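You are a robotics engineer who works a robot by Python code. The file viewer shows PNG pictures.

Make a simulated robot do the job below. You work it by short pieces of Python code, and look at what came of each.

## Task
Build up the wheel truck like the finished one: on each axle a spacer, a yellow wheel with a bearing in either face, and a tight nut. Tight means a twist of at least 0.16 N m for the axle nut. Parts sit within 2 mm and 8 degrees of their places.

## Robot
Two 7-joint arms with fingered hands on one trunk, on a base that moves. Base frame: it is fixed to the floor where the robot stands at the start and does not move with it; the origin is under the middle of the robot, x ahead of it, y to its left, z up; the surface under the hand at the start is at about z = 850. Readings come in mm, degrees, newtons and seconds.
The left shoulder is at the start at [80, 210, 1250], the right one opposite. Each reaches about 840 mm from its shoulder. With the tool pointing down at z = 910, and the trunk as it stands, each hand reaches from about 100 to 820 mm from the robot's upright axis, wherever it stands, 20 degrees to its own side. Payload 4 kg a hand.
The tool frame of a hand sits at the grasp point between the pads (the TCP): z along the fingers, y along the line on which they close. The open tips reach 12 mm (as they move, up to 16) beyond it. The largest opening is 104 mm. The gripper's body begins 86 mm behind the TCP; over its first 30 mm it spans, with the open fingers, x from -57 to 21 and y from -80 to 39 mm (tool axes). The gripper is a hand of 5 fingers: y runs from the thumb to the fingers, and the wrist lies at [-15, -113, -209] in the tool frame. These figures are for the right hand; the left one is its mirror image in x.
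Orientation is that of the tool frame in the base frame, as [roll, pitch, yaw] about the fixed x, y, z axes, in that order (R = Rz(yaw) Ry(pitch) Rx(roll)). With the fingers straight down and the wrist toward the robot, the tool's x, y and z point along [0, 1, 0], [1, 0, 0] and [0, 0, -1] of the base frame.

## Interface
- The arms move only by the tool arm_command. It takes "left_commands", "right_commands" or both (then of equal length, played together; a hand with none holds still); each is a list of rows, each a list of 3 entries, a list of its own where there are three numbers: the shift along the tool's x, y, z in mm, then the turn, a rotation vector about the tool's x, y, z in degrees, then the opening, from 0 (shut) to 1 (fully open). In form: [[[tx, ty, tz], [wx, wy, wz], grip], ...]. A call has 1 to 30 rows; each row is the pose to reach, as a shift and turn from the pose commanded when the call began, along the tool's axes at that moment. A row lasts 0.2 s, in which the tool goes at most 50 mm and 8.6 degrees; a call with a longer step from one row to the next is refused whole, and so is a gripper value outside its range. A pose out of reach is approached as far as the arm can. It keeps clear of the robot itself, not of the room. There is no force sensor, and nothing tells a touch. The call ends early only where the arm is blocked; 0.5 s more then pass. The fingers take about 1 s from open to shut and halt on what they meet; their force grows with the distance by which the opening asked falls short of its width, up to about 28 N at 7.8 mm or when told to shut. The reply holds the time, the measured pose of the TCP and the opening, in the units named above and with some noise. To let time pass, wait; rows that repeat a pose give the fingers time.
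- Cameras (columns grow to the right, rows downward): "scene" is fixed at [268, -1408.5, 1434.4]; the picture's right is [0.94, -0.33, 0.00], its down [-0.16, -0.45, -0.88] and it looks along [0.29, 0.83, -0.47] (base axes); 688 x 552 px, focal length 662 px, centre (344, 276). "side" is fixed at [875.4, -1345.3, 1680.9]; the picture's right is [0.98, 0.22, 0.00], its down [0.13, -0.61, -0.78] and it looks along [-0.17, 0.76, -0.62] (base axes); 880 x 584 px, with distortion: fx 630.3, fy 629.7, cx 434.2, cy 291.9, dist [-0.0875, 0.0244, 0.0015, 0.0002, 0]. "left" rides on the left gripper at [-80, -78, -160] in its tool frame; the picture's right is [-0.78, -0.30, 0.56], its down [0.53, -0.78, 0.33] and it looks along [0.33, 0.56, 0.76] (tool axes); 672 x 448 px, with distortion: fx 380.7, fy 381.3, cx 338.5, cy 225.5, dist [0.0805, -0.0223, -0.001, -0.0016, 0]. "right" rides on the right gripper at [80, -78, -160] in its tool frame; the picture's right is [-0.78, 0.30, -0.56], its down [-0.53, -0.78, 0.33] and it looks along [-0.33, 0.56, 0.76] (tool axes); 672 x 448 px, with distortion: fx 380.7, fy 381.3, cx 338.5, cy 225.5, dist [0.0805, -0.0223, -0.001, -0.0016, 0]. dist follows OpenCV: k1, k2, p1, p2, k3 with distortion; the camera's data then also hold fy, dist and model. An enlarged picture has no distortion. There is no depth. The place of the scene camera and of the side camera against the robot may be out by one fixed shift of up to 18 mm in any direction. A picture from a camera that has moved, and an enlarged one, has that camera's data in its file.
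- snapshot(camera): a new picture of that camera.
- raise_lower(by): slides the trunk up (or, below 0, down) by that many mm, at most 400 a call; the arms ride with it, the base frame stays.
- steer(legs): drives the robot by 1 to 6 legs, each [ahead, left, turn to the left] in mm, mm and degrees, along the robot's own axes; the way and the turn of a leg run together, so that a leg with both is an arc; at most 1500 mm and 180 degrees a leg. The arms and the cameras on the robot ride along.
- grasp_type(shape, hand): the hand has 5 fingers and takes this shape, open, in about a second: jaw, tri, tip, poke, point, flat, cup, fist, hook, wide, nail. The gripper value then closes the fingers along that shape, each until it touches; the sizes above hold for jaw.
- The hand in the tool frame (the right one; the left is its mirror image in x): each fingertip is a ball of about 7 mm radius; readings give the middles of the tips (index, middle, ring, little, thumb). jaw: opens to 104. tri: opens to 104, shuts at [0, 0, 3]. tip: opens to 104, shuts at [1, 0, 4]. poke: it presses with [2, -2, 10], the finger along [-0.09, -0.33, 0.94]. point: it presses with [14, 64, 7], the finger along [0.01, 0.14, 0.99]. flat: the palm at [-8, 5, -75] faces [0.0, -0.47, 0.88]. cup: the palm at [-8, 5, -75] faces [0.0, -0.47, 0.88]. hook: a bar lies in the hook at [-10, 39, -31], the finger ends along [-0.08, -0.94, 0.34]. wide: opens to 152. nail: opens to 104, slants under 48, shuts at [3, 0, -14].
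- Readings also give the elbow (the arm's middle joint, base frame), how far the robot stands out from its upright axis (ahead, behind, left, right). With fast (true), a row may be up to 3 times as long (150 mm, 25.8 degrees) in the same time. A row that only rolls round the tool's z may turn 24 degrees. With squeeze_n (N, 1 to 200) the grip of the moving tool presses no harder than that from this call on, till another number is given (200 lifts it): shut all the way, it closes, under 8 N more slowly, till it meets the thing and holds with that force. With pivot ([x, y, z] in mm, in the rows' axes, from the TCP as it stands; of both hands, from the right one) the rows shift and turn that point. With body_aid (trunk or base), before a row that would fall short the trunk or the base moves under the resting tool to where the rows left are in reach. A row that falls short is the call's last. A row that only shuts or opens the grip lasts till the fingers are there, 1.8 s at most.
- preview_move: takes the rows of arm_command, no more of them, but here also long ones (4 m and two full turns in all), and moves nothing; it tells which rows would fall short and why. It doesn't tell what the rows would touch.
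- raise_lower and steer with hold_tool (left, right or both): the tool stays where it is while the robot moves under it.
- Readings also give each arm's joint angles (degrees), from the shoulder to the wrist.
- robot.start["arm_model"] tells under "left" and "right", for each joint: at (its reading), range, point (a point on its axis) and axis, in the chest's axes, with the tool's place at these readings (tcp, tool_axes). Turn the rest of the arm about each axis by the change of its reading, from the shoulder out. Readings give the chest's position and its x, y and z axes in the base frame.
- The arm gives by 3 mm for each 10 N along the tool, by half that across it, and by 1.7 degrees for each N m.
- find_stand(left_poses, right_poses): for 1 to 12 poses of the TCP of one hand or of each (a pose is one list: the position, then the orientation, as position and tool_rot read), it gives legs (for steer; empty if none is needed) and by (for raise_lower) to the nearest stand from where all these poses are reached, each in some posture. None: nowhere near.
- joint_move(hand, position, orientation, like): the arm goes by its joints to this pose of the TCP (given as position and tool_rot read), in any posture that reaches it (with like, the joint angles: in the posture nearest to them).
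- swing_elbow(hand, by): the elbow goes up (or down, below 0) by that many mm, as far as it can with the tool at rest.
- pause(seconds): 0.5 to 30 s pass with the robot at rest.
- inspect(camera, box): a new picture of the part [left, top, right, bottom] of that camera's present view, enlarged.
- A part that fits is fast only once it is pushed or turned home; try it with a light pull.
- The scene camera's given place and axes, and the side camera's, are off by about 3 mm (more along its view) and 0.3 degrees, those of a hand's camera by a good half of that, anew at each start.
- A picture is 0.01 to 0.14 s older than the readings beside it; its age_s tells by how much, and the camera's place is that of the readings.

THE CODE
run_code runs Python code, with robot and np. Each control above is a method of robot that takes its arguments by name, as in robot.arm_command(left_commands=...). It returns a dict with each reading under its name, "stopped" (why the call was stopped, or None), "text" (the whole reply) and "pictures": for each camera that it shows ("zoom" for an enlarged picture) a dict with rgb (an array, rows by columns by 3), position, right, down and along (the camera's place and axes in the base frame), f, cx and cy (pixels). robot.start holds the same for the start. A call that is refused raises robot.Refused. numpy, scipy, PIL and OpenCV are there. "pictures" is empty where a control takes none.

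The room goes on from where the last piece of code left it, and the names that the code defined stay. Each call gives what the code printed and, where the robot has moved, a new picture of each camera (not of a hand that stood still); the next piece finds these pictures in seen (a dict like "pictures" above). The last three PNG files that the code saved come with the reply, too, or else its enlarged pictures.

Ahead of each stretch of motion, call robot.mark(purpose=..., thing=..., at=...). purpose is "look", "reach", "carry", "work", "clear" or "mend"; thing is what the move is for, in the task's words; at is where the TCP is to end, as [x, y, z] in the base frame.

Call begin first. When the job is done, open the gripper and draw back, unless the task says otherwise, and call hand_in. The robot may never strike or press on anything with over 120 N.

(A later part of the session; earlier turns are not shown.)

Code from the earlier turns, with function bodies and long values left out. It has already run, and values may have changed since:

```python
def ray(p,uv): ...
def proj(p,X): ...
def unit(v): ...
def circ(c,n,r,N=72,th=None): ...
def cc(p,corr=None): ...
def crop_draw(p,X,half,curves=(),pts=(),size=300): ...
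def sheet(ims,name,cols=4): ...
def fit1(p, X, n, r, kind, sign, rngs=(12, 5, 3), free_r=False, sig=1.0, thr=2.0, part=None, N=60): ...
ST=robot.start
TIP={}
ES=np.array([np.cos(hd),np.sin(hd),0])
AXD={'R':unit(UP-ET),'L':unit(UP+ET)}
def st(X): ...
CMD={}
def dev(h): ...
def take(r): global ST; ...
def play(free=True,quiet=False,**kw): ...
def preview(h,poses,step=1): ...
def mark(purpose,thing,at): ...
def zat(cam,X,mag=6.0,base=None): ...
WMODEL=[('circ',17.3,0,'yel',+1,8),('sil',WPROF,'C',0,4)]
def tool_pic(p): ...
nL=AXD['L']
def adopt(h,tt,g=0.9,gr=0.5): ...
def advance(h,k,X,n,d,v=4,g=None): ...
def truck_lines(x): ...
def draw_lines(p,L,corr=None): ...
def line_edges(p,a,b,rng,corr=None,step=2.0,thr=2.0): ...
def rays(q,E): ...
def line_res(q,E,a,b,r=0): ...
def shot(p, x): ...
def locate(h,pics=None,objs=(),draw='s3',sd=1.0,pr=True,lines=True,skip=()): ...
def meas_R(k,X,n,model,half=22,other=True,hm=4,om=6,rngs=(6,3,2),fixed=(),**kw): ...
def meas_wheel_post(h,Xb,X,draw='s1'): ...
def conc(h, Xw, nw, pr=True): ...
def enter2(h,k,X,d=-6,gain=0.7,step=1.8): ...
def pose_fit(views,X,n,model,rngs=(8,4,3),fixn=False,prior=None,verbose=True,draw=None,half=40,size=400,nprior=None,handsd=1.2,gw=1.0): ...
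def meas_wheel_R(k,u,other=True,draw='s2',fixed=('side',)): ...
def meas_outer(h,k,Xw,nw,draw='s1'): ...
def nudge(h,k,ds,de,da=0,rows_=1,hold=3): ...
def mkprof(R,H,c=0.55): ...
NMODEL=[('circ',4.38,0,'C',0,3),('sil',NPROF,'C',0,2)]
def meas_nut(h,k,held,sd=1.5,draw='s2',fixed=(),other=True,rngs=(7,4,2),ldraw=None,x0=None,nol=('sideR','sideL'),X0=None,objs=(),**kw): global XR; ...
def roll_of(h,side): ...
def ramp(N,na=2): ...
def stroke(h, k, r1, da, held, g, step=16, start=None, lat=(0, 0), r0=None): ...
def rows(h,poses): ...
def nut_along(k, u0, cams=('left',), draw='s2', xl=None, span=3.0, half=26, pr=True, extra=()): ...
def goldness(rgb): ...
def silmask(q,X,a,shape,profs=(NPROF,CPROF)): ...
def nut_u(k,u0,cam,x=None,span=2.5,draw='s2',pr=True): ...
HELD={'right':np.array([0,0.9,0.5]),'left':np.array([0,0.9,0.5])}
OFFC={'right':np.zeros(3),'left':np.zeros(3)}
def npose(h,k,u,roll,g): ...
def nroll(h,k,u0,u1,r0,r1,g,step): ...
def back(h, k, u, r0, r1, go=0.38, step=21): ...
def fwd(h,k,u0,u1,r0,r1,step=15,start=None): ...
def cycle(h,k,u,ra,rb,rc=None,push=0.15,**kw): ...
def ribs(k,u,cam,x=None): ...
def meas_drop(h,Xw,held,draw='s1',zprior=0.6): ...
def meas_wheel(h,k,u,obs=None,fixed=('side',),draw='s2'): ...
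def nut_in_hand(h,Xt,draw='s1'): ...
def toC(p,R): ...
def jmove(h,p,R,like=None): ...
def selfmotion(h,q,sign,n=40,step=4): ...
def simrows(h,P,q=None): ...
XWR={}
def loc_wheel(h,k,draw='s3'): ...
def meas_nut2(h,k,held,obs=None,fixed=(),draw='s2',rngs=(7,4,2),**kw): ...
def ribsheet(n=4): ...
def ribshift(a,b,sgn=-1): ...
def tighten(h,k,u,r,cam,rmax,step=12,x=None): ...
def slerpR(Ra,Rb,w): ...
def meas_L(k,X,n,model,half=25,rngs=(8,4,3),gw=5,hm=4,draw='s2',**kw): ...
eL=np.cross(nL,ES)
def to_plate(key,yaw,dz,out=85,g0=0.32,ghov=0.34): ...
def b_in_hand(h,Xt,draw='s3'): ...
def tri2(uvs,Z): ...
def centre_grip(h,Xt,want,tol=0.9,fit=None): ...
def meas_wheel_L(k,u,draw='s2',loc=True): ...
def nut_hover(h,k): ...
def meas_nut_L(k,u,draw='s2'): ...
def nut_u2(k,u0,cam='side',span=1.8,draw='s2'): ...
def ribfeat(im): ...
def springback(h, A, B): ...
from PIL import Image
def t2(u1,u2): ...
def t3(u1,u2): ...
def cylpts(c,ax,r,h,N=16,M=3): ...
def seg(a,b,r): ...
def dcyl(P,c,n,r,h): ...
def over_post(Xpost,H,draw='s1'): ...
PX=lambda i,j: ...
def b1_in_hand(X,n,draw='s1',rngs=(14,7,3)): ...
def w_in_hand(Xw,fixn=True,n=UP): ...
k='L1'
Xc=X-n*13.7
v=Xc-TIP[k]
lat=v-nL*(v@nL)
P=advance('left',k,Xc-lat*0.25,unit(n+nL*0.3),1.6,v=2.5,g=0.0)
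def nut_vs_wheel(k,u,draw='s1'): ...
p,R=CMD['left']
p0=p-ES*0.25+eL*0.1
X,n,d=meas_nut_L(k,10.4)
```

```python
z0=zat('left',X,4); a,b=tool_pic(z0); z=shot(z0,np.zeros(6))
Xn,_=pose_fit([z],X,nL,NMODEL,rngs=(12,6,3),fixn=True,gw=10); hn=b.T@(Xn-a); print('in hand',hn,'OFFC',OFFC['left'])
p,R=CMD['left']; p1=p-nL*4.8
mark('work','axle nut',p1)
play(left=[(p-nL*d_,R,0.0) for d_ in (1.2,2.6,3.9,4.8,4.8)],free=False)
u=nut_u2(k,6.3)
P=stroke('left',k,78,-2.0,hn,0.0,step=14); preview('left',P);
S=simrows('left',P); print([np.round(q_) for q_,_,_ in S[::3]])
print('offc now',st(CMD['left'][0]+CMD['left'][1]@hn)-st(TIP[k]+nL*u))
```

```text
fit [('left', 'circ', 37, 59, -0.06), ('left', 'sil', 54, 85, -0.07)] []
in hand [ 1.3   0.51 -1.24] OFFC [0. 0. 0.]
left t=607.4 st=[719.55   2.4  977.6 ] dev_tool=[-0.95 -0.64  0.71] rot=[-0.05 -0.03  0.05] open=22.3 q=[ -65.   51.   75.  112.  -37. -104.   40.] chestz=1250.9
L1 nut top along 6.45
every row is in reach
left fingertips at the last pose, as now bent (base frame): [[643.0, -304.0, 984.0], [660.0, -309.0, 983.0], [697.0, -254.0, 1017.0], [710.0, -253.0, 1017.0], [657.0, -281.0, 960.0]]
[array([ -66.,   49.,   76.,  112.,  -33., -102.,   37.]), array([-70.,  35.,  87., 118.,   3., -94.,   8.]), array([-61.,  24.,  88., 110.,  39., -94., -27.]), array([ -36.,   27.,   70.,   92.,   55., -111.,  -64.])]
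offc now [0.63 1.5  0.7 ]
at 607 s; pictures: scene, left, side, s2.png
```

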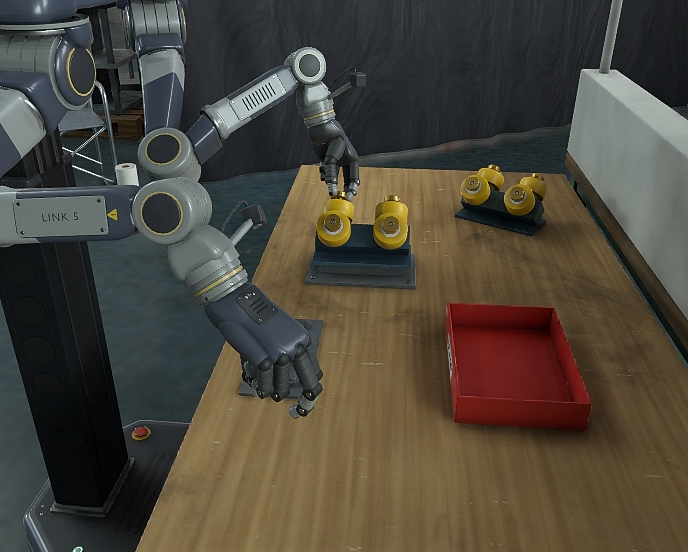

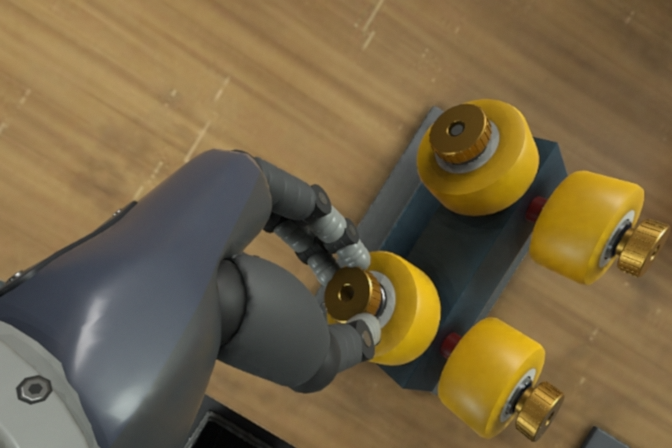

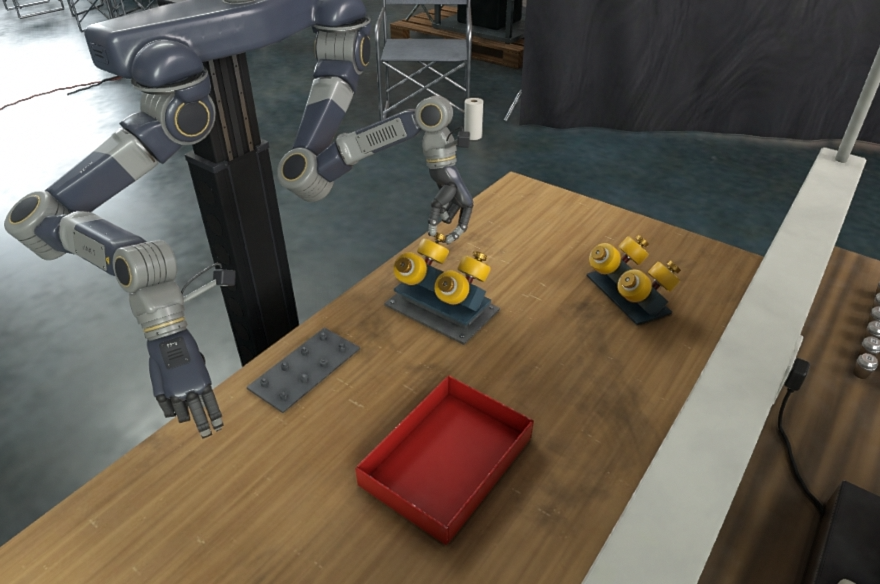

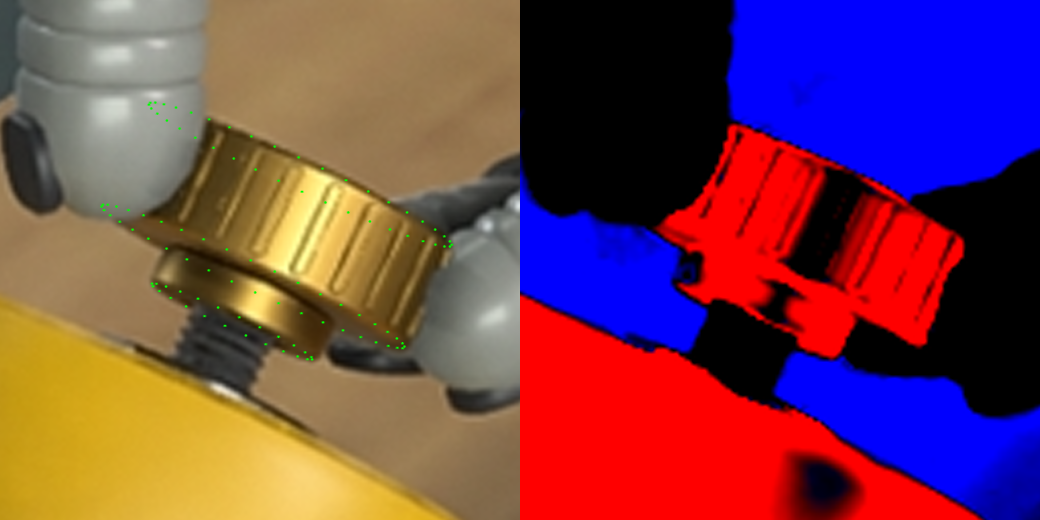

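```python
P=stroke('left',k,78,-2.0,hn,0.0,step=13,lat=(-0.2,-0.3))
mark('work','axle nut',P[-1][0])
play(left=P,free=False); print(ST['left_fingertips'])
u=nut_u2(k,6.0)
X=TIP[k]+nL*u; z0=zat('left',X,3); a,b=tool_pic(z0); z=shot(z0,np.zeros(6))
Xn,nn=pose_fit([z],X,nL,NMODEL,rngs=(12,6,3),gw=10,draw='s1',half=30,size=500); print('in hand',b.T@(Xn-a),b.T@nn)
```

```text
left t=610.4 st=[716.02   3.66 975.5 ] dev_tool=[-0.48 -0.48 -0.65] rot=[-0.44  0.1   0.45] open=23.0 q=[ -19.   24.   48.   85.   66. -112.  -74.] chestz=1250.8
[[-8.9, 17.1, 3.9], [9.8, 17.5, 3.4], [25.4, -3.8, -66.6], [37.3, -6.2, -69.0], [0.2, -17.4, 1.1]]
L1 nut top along 6.0
fit [('left', 'circ', 36, 60, -0.05), ('left', 'sil', 55, 84, -0.08)] []
in hand [ 1.84  0.27 -1.37] [ 0.   -0.02 -1.  ]
at 610 s; pictures: scene, left, side, s2.png, s1.png
```

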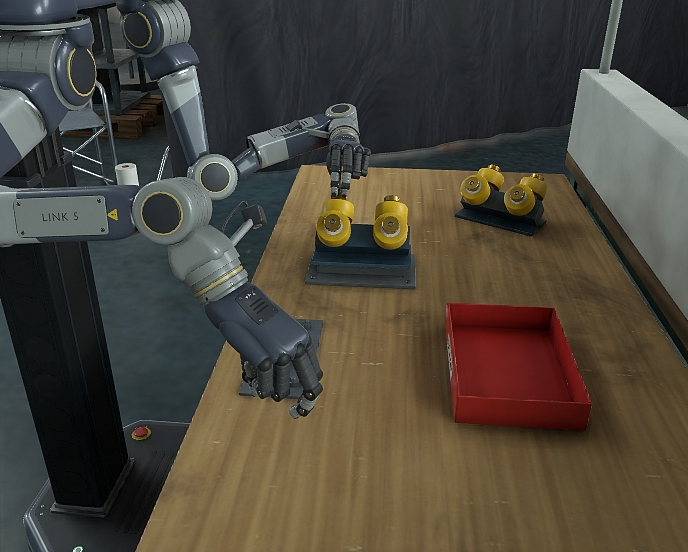

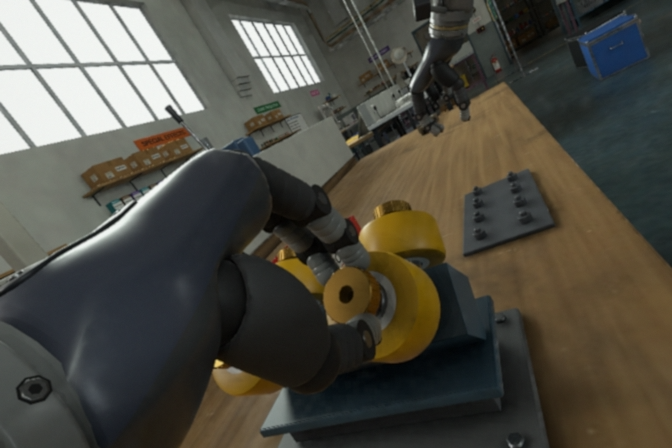

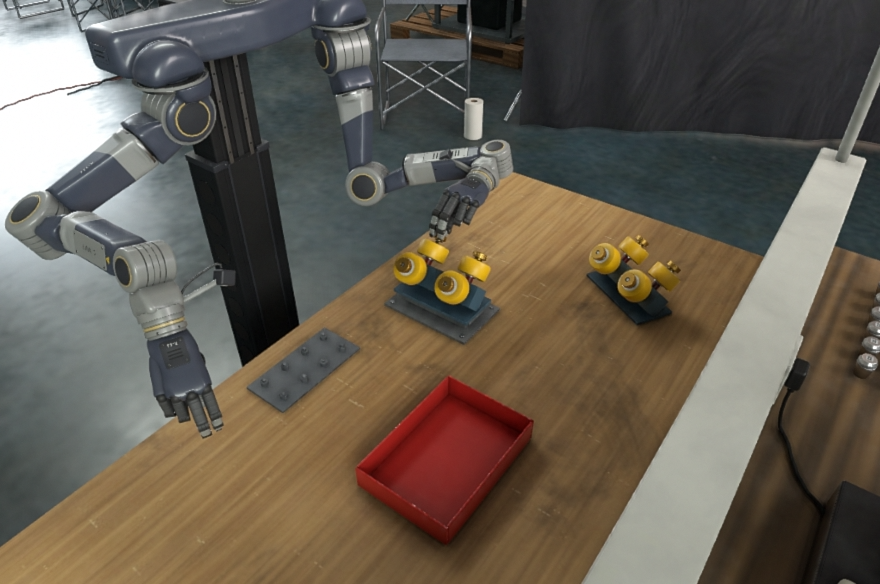

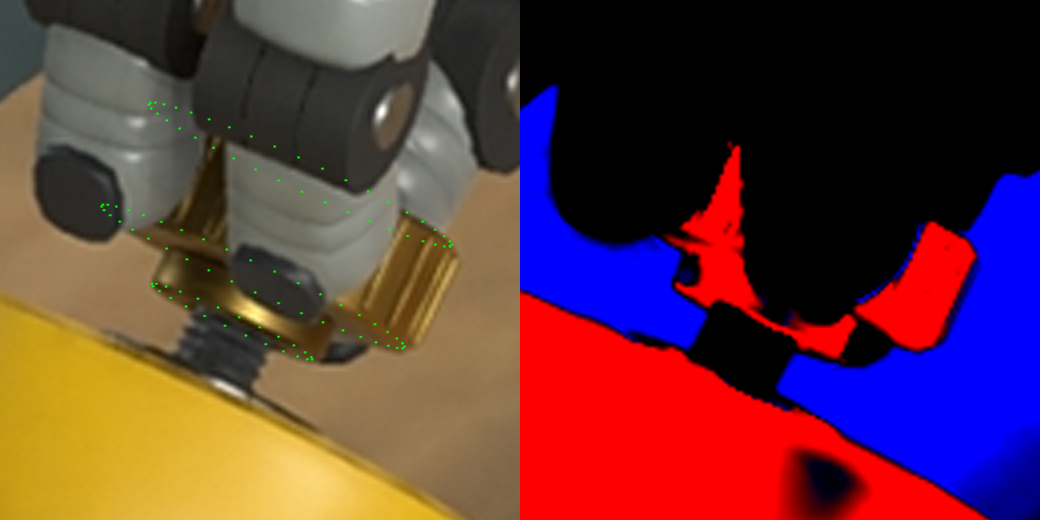

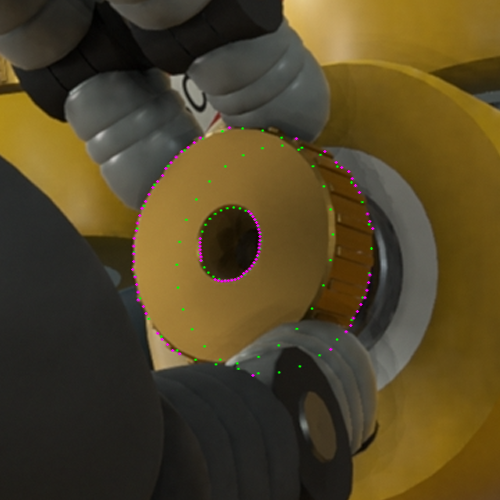

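```python
print('offc',st(CMD['left'][0]+CMD['left'][1]@(b.T@(Xn-a)))-st(TIP[k]+nL*u))
HELD['left']=np.array([0.5,0.6,0.0]); OFFC['left']=ES*0.2+eL*0.2
u=5.95
B=back('left',k,u,78,-88); F=fwd('left',k,u,u-.6,-88,78,start=B[-1]); print(len(B),len(F)); preview('left',B+F)
S=simrows('left',B+F); print([np.round(q_) for q_,_,_ in S[::4]])
u=cycle('left',k,u,78,-88,78,push=0.05,squeeze_n=12); print(u,ST['left_fingertips'])
um=nut_u2(k,u)
X=TIP[k]+nL*u; z0=zat('left',X,3); a,b=tool_pic(z0); z=shot(z0,np.zeros(6))
Xn,nn=pose_fit([z],X,nL,NMODEL,rngs=(12,6,3),gw=10,draw='s1',half=30,size=500); print('in hand',b.T@(Xn-a),b.T@nn)
```

```text
offc [ 0.91  0.53 -0.32]
11 15
every row is in reach
left fingertips at the last pose, as now bent (base frame): [[644.0, -304.0, 985.0], [662.0, -309.0, 984.0], [698.0, -253.0, 1015.0], [711.0, -252.0, 1015.0], [656.0, -280.0, 961.0]]
[array([ -19.,   24.,   47.,   85.,   65., -112.,  -74.]), array([-40.,   6.,  53., 111.,  49., -80.,  -5.]), array([ -57.,   42.,   63.,  110.,  -27., -112.,   53.]), array([ -59.,   59.,   74.,  102.,  -52., -111.,   56.]), array([-68.,  42.,  85., 117., -11., -97.,  17.]), array([-61.,  27.,  91., 109.,  39., -97., -29.]), array([ -24.,   25.,   55.,   85.,   63., -112.,  -71.])]
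left t=618.5 st=[718.1    1.97 975.7 ] dev_tool=[0.74 1.3  0.97] rot=[-0.2  -0.19  0.13] open=20.2 q=[ -20.   25.   49.   83.   66. -113.  -75.] chestz=1251.0
5.373611111111112 [[-8.9, 17.1, 3.9], [8.6, 17.9, 4.2], [25.4, -3.8, -66.6], [37.3, -6.2, -69.0], [0.6, -19.1, 2.9]]
L1 nut top along 5.42
fit [('left', 'circ', 36, 60, -0.05), ('left', 'sil', 56, 88, -0.08)] []
in hand [ 0.23  0.08 -2.14] [-0.02  0.   -1.  ]
at 618 s; pictures: scene, side, s2.png, s1.png
```

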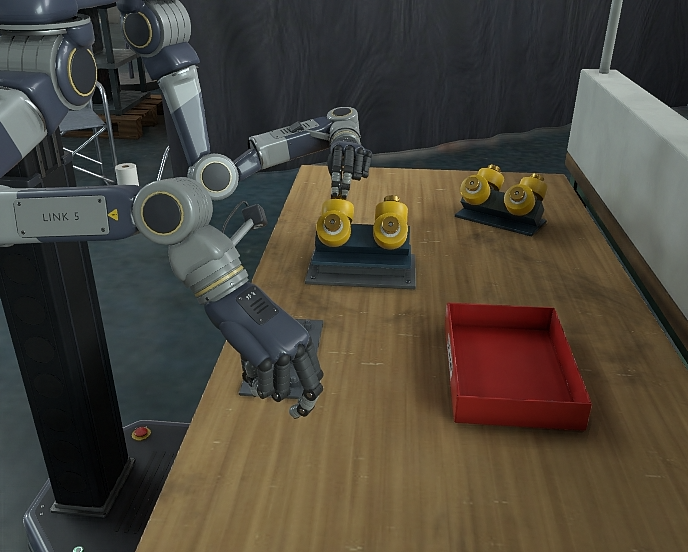

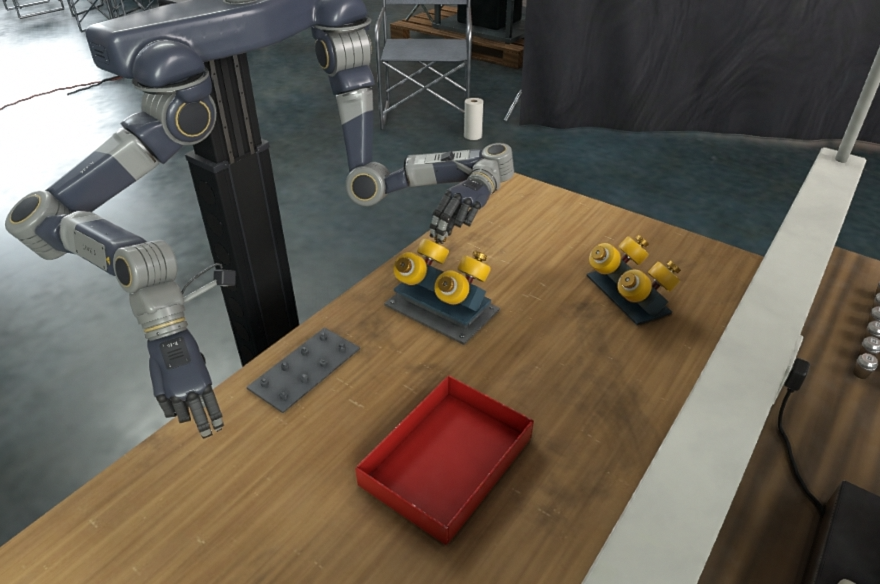

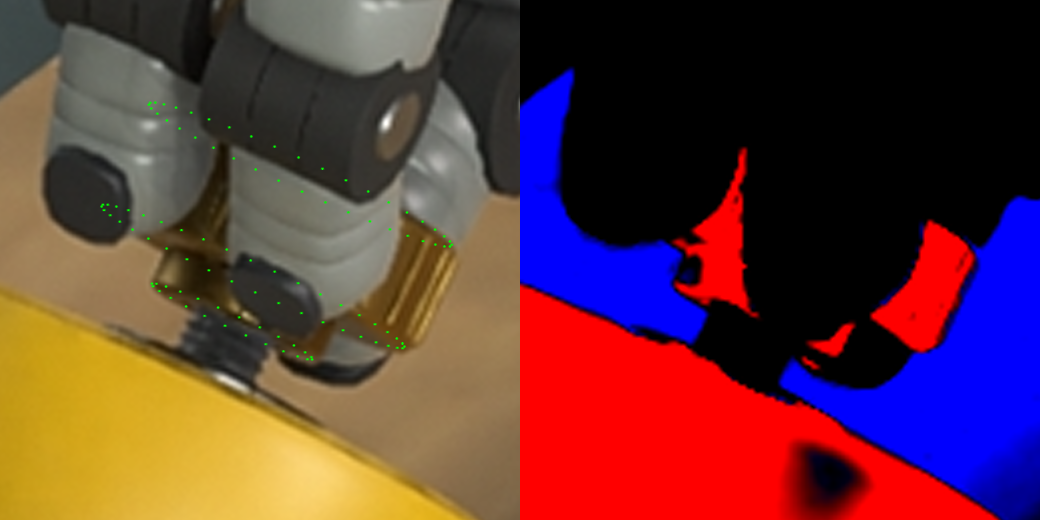

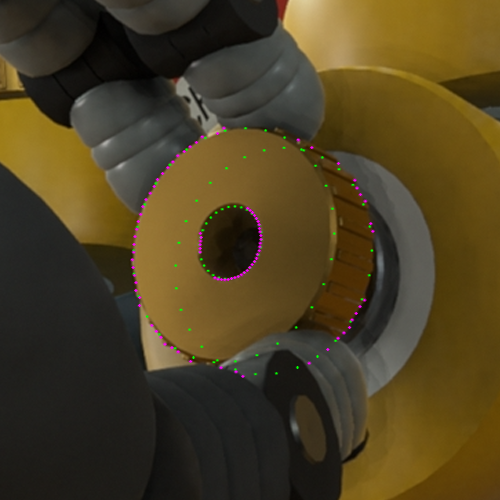

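```python
OFFC['left']=ES*0.3+eL*0.3+nL*1.3
for i in range(3):
    u=cycle('left',k,u,78,-88,78,push=0.05); um=nut_u2(k,u); print(round(u,2),ST['left_fingertips'][4])
    if abs(um-u)>0.45: break
X=TIP[k]+nL*u; z0=zat('left',X,3); a,b=tool_pic(z0); z=shot(z0,np.zeros(6))
Xn,nn=pose_fit([z],X,nL,NMODEL,rngs=(12,6,3),gw=10,draw='s1',half=30,size=500); print('in hand',b.T@(Xn-a),b.T@nn)
```

```text
left t=626.6 st=[719.26   4.02 975.9 ] dev_tool=[2.02 0.33 0.1 ] rot=[-0.31  0.09  0.27] open=22.4 q=[ -19.   25.   49.   83.   66. -113.  -75.] chestz=1251.2
L1 nut top along 4.85
4.8 [-0.5, -19.7, 2.0]
left t=635.0 st=[717.67   3.42 975.9 ] dev_tool=[ 0.37  0.43 -0.04] rot=[-0.54  0.16  0.06] open=21.9 q=[ -20.   25.   50.   83.   66. -113.  -75.] chestz=1252.8
L1 nut top along 4.37
4.22 [1.0, -18.6, 2.5]
left t=642.9 st=[718.67   2.66 974.8 ] dev_tool=[1.4  0.39 0.69] rot=[-0.21  0.09  0.27] open=19.8 q=[ -20.   25.   50.   83.   66. -113.  -75.] chestz=1251.2
L1 nut top along 3.84
3.64 [0.9, -19.2, 2.4]
fit [('left', 'circ', 35, 60, -0.05), ('left', 'sil', 49, 85, -0.08)] []
in hand [ 0.45  0.41 -0.04] [-0.03  0.   -1.  ]
at 643 s; pictures: scene, side, s2.png, s1.png
```

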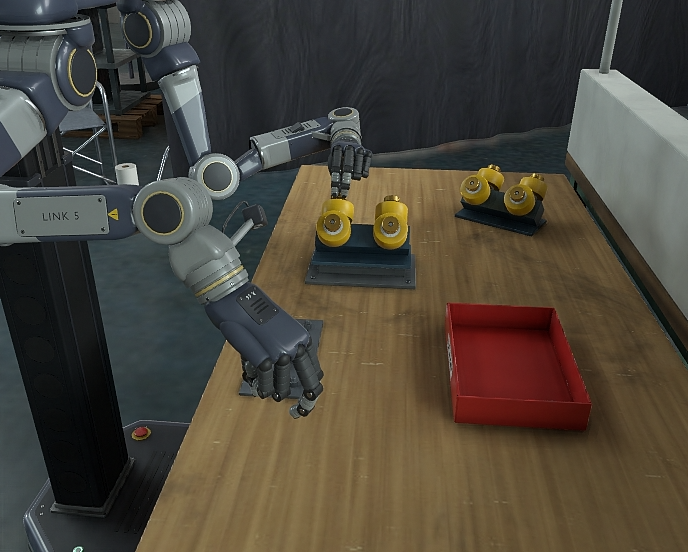

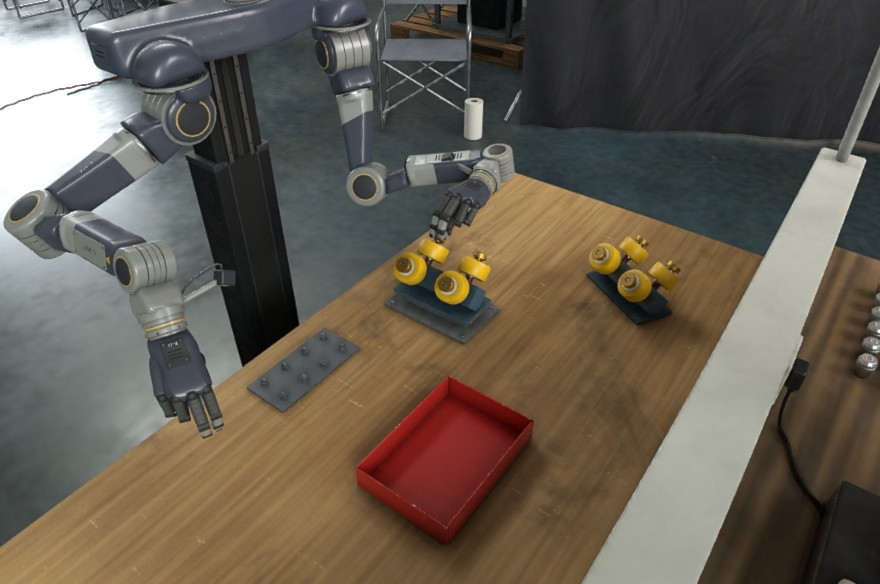

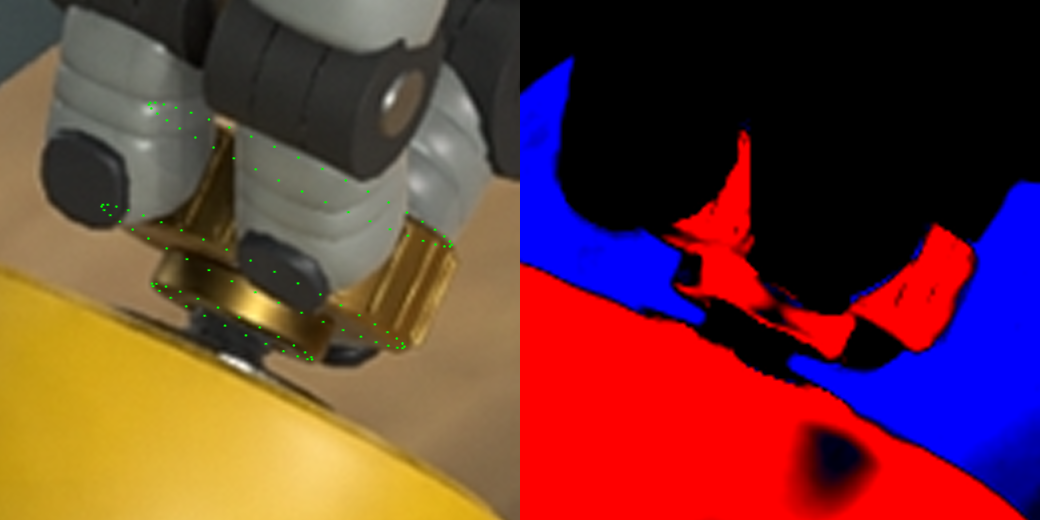

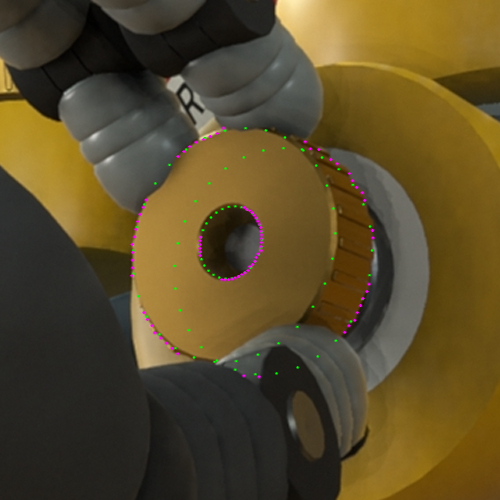

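```python
u=3.7; OFFC['left']=ES*0.3+eL*0.3+nL*1.0
for i in range(3):
    u=cycle('left',k,u,78,-88,78,push=0.05); um=nut_u2(k,u); print(round(u,2),ST['left_fingertips'][4])
    if abs(um-u)>0.45: break
X=TIP[k]+nL*u; z0=zat('left',X,3); a,b=tool_pic(z0); z=shot(z0,np.zeros(6))
Xn,nn=pose_fit([z],X,nL,NMODEL,rngs=(12,6,3),gw=10,draw='s1',half=30,size=500); print('in hand',b.T@(Xn-a),b.T@nn)
```

```text
left t=650.7 st=[717.53   3.25 973.8 ] dev_tool=[ 0.51 -0.93  0.16] rot=[-0.11  0.09  0.27] open=24.5 q=[ -21.   25.   51.   83.   65. -113.  -75.] chestz=1251.5
L1 nut top along 3.32
3.12 [1.1, -18.1, 1.6]
left t=658.7 st=[717.81   2.38 973.4 ] dev_tool=[ 0.72 -0.56  0.48] rot=[-0.14  0.23  0.13] open=23.2 q=[ -20.   25.   50.   83.   66. -113.  -75.] chestz=1251.5
L1 nut top along 2.7
2.55 [1.6, -18.9, 2.3]
left t=666.8 st=[719.11   1.43 973.5 ] dev_tool=[1.84 0.44 0.51] rot=[-0.47  0.23 -0.15] open=21.4 q=[ -20.   25.   50.   83.   66. -112.  -75.] chestz=1251.2
L1 nut top along 2.07
1.97 [1.1, -19.4, 3.4]
fit [('left', 'circ', 34, 57, -0.06), ('left', 'sil', 50, 89, -0.07)] []
in hand [-0.88 -0.18 -1.59] [ 0.04  0.02 -1.  ]
at 667 s; pictures: scene, side, s2.png, s1.png
```

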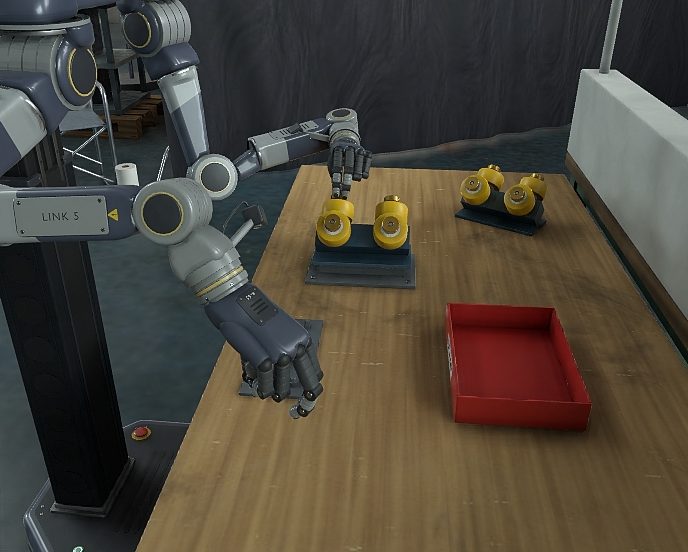

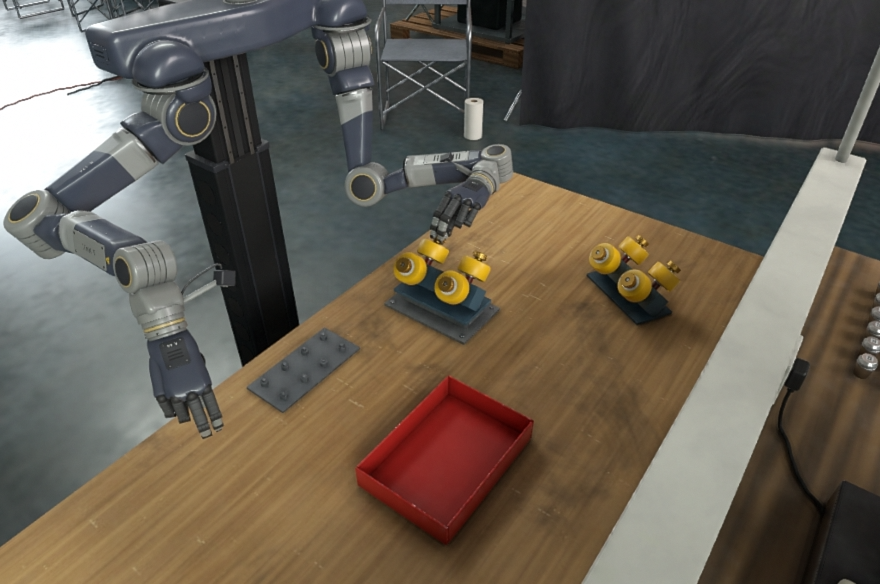

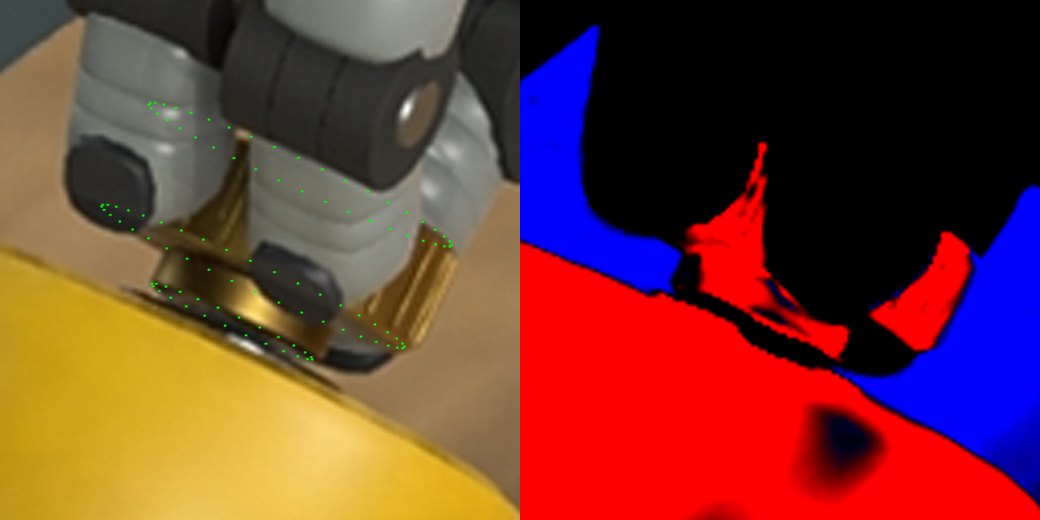

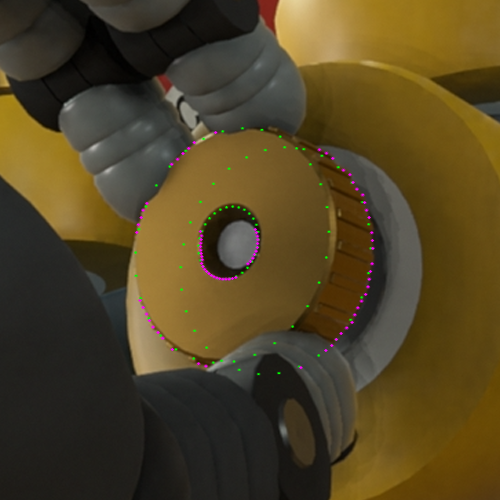

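```python
u=2.0; OFFC['left']=ES*0.1+eL*0.3+nL*1.1; HELD['left']=np.array([1.2,0.6,0.0])
u=cycle('left',k,u,78,-88,35,push=0.05); um=nut_u2(k,u); print(round(u,2),ST['left_fingertips'])
HELD['left']=np.array([1.6,0.6,0.0])
B=back('left',k,u,35,-85); mark('work','axle nut',B[-1][0]); play(left=B+[B[-1]],free=False)
um=nut_u2(k,u)
X=TIP[k]+nL*u; z0=zat('left',X,3); a,b=tool_pic(z0); z=shot(z0,np.zeros(6))
Xn,nn=pose_fit([z],X,nL,NMODEL,rngs=(14,6,3),gw=10,draw='s1',half=30,size=500,fixn=True); print('in hand',b.T@(Xn-a),b.T@nn, ST['left_fingertips'])
```

```text
left t=673.9 st=[717.51  -0.38 974.4 ] dev_tool=[-0.08  1.36  0.85] rot=[-0.17  0.02  0.16] open=22.2 q=[-54.  21.  83. 103.  52. -96. -39.] chestz=1251.8
L1 nut top along 1.52
1.57 [[-7.7, 17.2, 4.4], [9.1, 18.2, 2.3], [25.1, -4.0, -66.5], [37.3, -4.8, -71.4], [1.1, -19.4, 3.4]]
left t=677.0 st=[717.6   -0.34 975.9 ] dev_tool=[ 1.41 -1.91 -0.2 ] rot=[-0.01 -0.44 -0.07] open=40.2 q=[ -60.   62.   77.  102.  -55. -108.   56.] chestz=1252.3
L1 nut top along 1.47
fit [('left', 'circ', 50, 60, -0.07), ('left', 'sil', 54, 100, -0.07)] []
in hand [0.34 0.93 0.01] [-0.01 -0.   -1.  ] [[-8.8, 26.4, 3.9], [9.4, 27.6, 4.1], [24.7, -6.8, -54.4], [36.4, -8.3, -62.7], [-0.5, -27.9, 2.8]]
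at 677 s; pictures: scene, left, side, s2.png, s1.png
```

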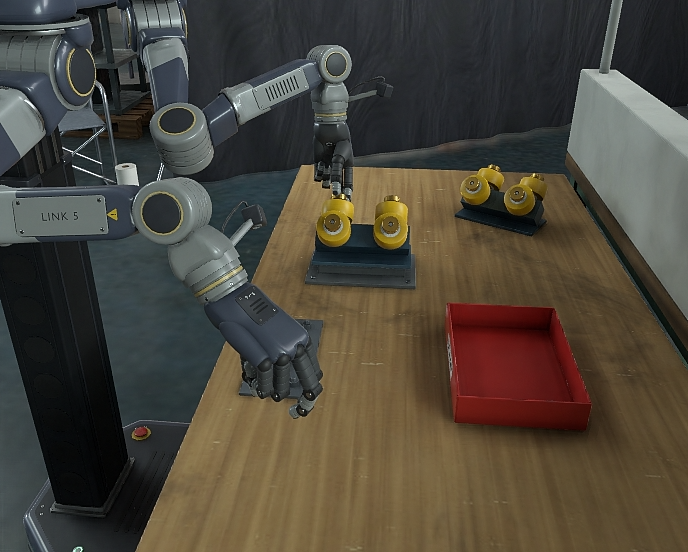

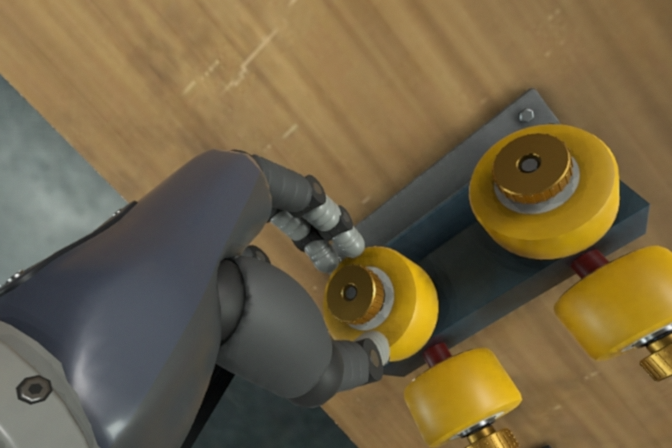

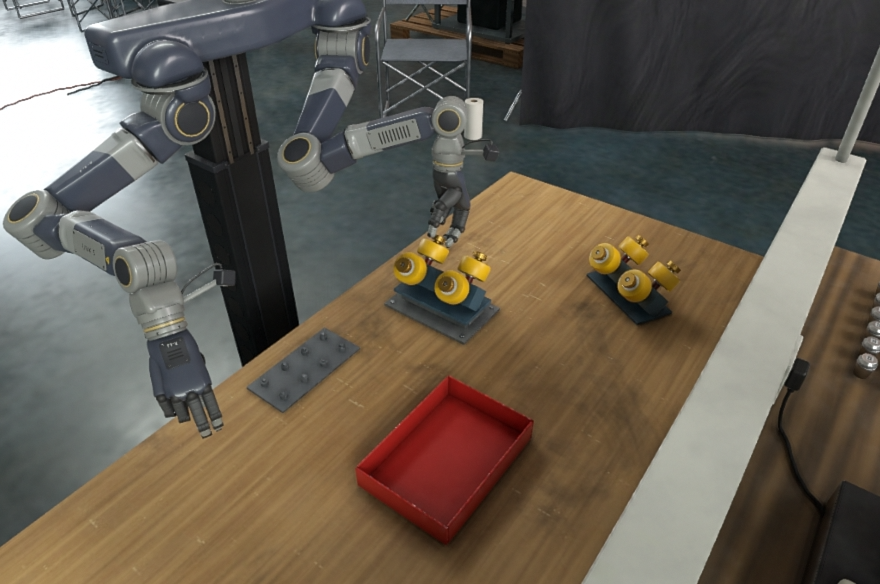

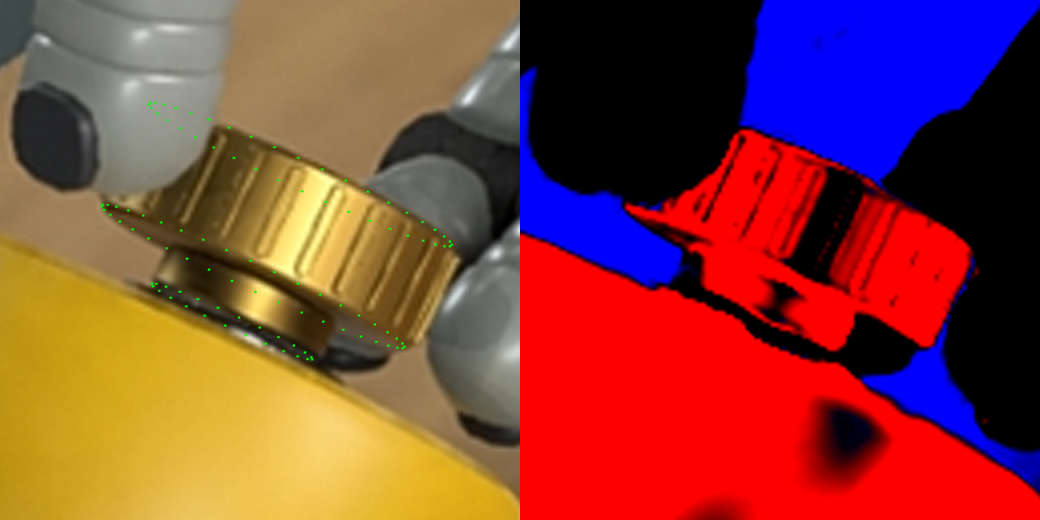

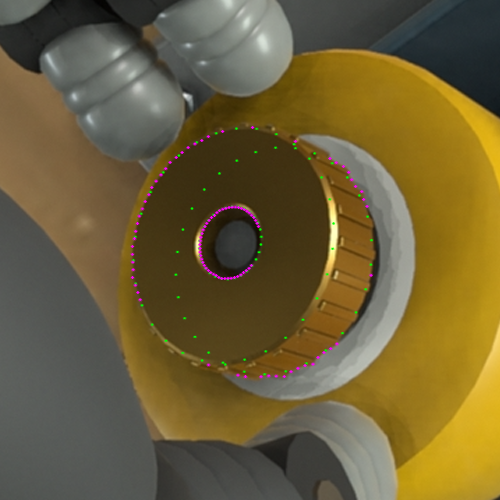

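```python
u=1.5; OFFC['left']=ES*0.1+eL*0.3+nL*0.6
p_,R_,_=npose('left',k,u,-85,0)
mark('work','axle nut',p_)
play(left=[(p_,R_,0.38),(p_,R_,0.0)],free=False,squeeze_n=200); print(ST['left_fingertips'])
RIB=[ribs(k,u,'side')[2]]
r=tighten('left',k,u,-85,'side',12,step=12)
um=nut_u2(k,u)
```

```text
left t=678.4 st=[717.97  -0.17 972.6 ] dev_tool=[1.26 0.55 1.45] rot=[-0.09 -0.16  0.22] open=24.2 q=[ -61.   63.   78.  102.  -55. -108.   55.] chestz=1252.5
[[-10.6, 17.1, 4.1], [8.4, 17.9, 2.5], [25.8, -7.2, -57.4], [36.1, -8.1, -64.5], [-0.1, -18.1, 1.9]]
roll -73 nut followed 6.75 0.86 tips [-9.3, 16.6, 4.1] [8.5, 17.8, 3.2] [-0.5, -17.7, 1.9] dev [1.57 0.61 1.25]
roll -61 nut followed 4.75 0.9 tips [-7.2, 17.3, 4.9] [8.0, 16.8, 3.5] [-4.2, -17.8, 2.4] dev [0.7  0.74 2.13]
L1 nut top along 1.45
at 680 s; pictures: scene, left, side, s1.png, s2.png
```

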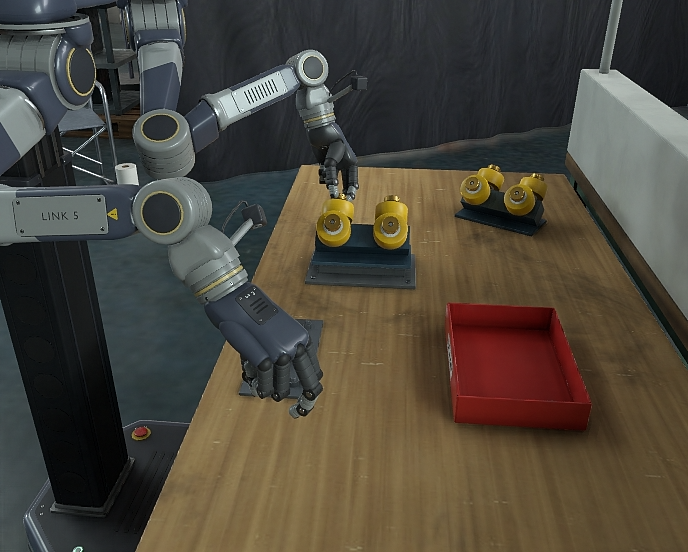

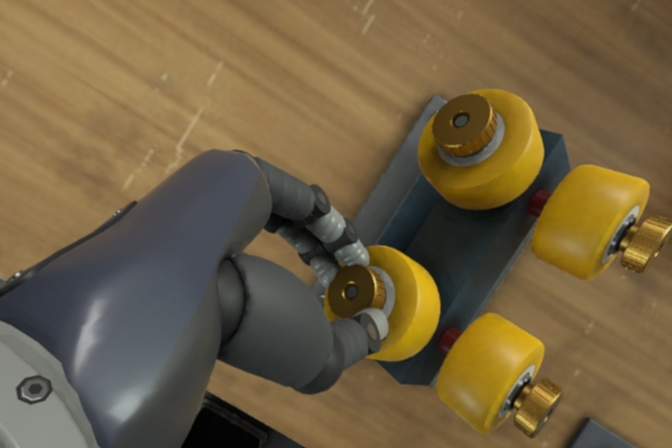

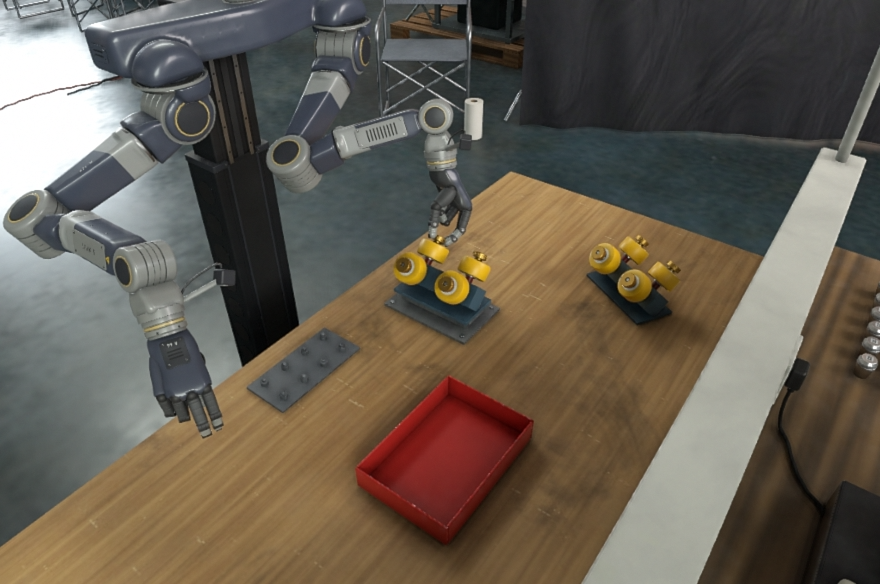

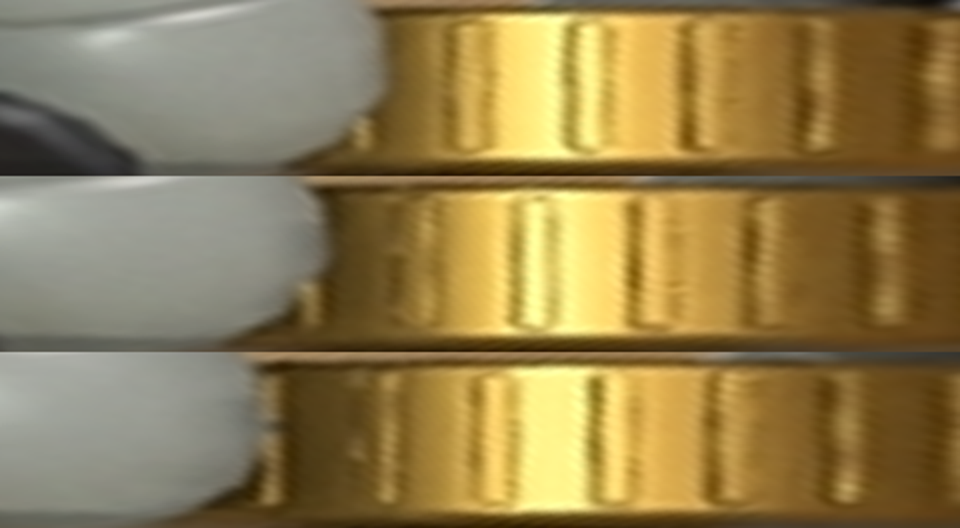

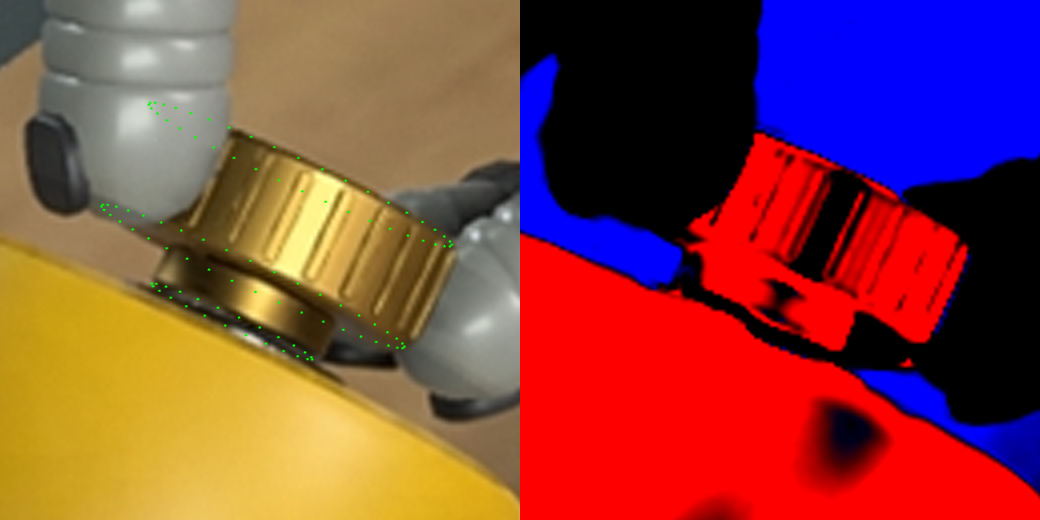

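```python
for i in range(4):
    F=nroll('left',k,u,u,r,r+8,0.0,4)[1:]; mark('work','axle nut',F[-1][0]); play(left=F,free=False,quiet=True); r+=8
    RIB.append(ribs(k,u,'side')[2]); s_,c_=ribshift(RIB[-2],RIB[-1]); T=ST['left_fingertips']
    print('roll',r,'followed',s_,round(c_,2),T[0],T[1],T[4],'dev',CMD['left'][1].T@dev('left')[0],np.degrees(CMD['left'][1].T@dev('left')[1]))
    if s_<1.5 or T[4][1]>-15.5 or T[4][0]<-9: break
ribsheet(5)
A_=take(robot.snapshot(camera='left'))['pictures']['left']
z=zat('left',TIP[k],4); Image.fromarray(z['rgb']).save('s2.png')
```

```text
roll -53 followed 5.5 0.92 [-11.4, 15.8, 3.9] [8.6, 16.9, 2.4] [-3.3, -17.5, 1.4] dev [ 0.32 -0.08  1.43] [-0.08  0.13 -0.3 ]
roll -45 followed 4.0 0.94 [-11.4, 15.8, 3.9] [9.7, 16.9, 3.3] [-3.3, -17.5, 1.4] dev [0.11 0.04 1.42] [-0.01  0.27 -0.49]
roll -37 followed 5.5 0.9 [-9.4, 16.1, 3.8] [9.5, 17.2, 4.8] [-3.3, -17.5, 1.4] dev [-0.07 -0.    1.1 ] [ 0.1   0.11 -0.16]
roll -29 followed 4.0 0.95 [-9.0, 12.8, 3.1] [5.9, 19.0, 3.6] [0.6, -16.5, 2.3] dev [-5.43 -0.22  0.3 ] [ 0.09 -0.34 -0.03]
at 684 s; pictures: scene, left, side, s1.png, s2.png
```

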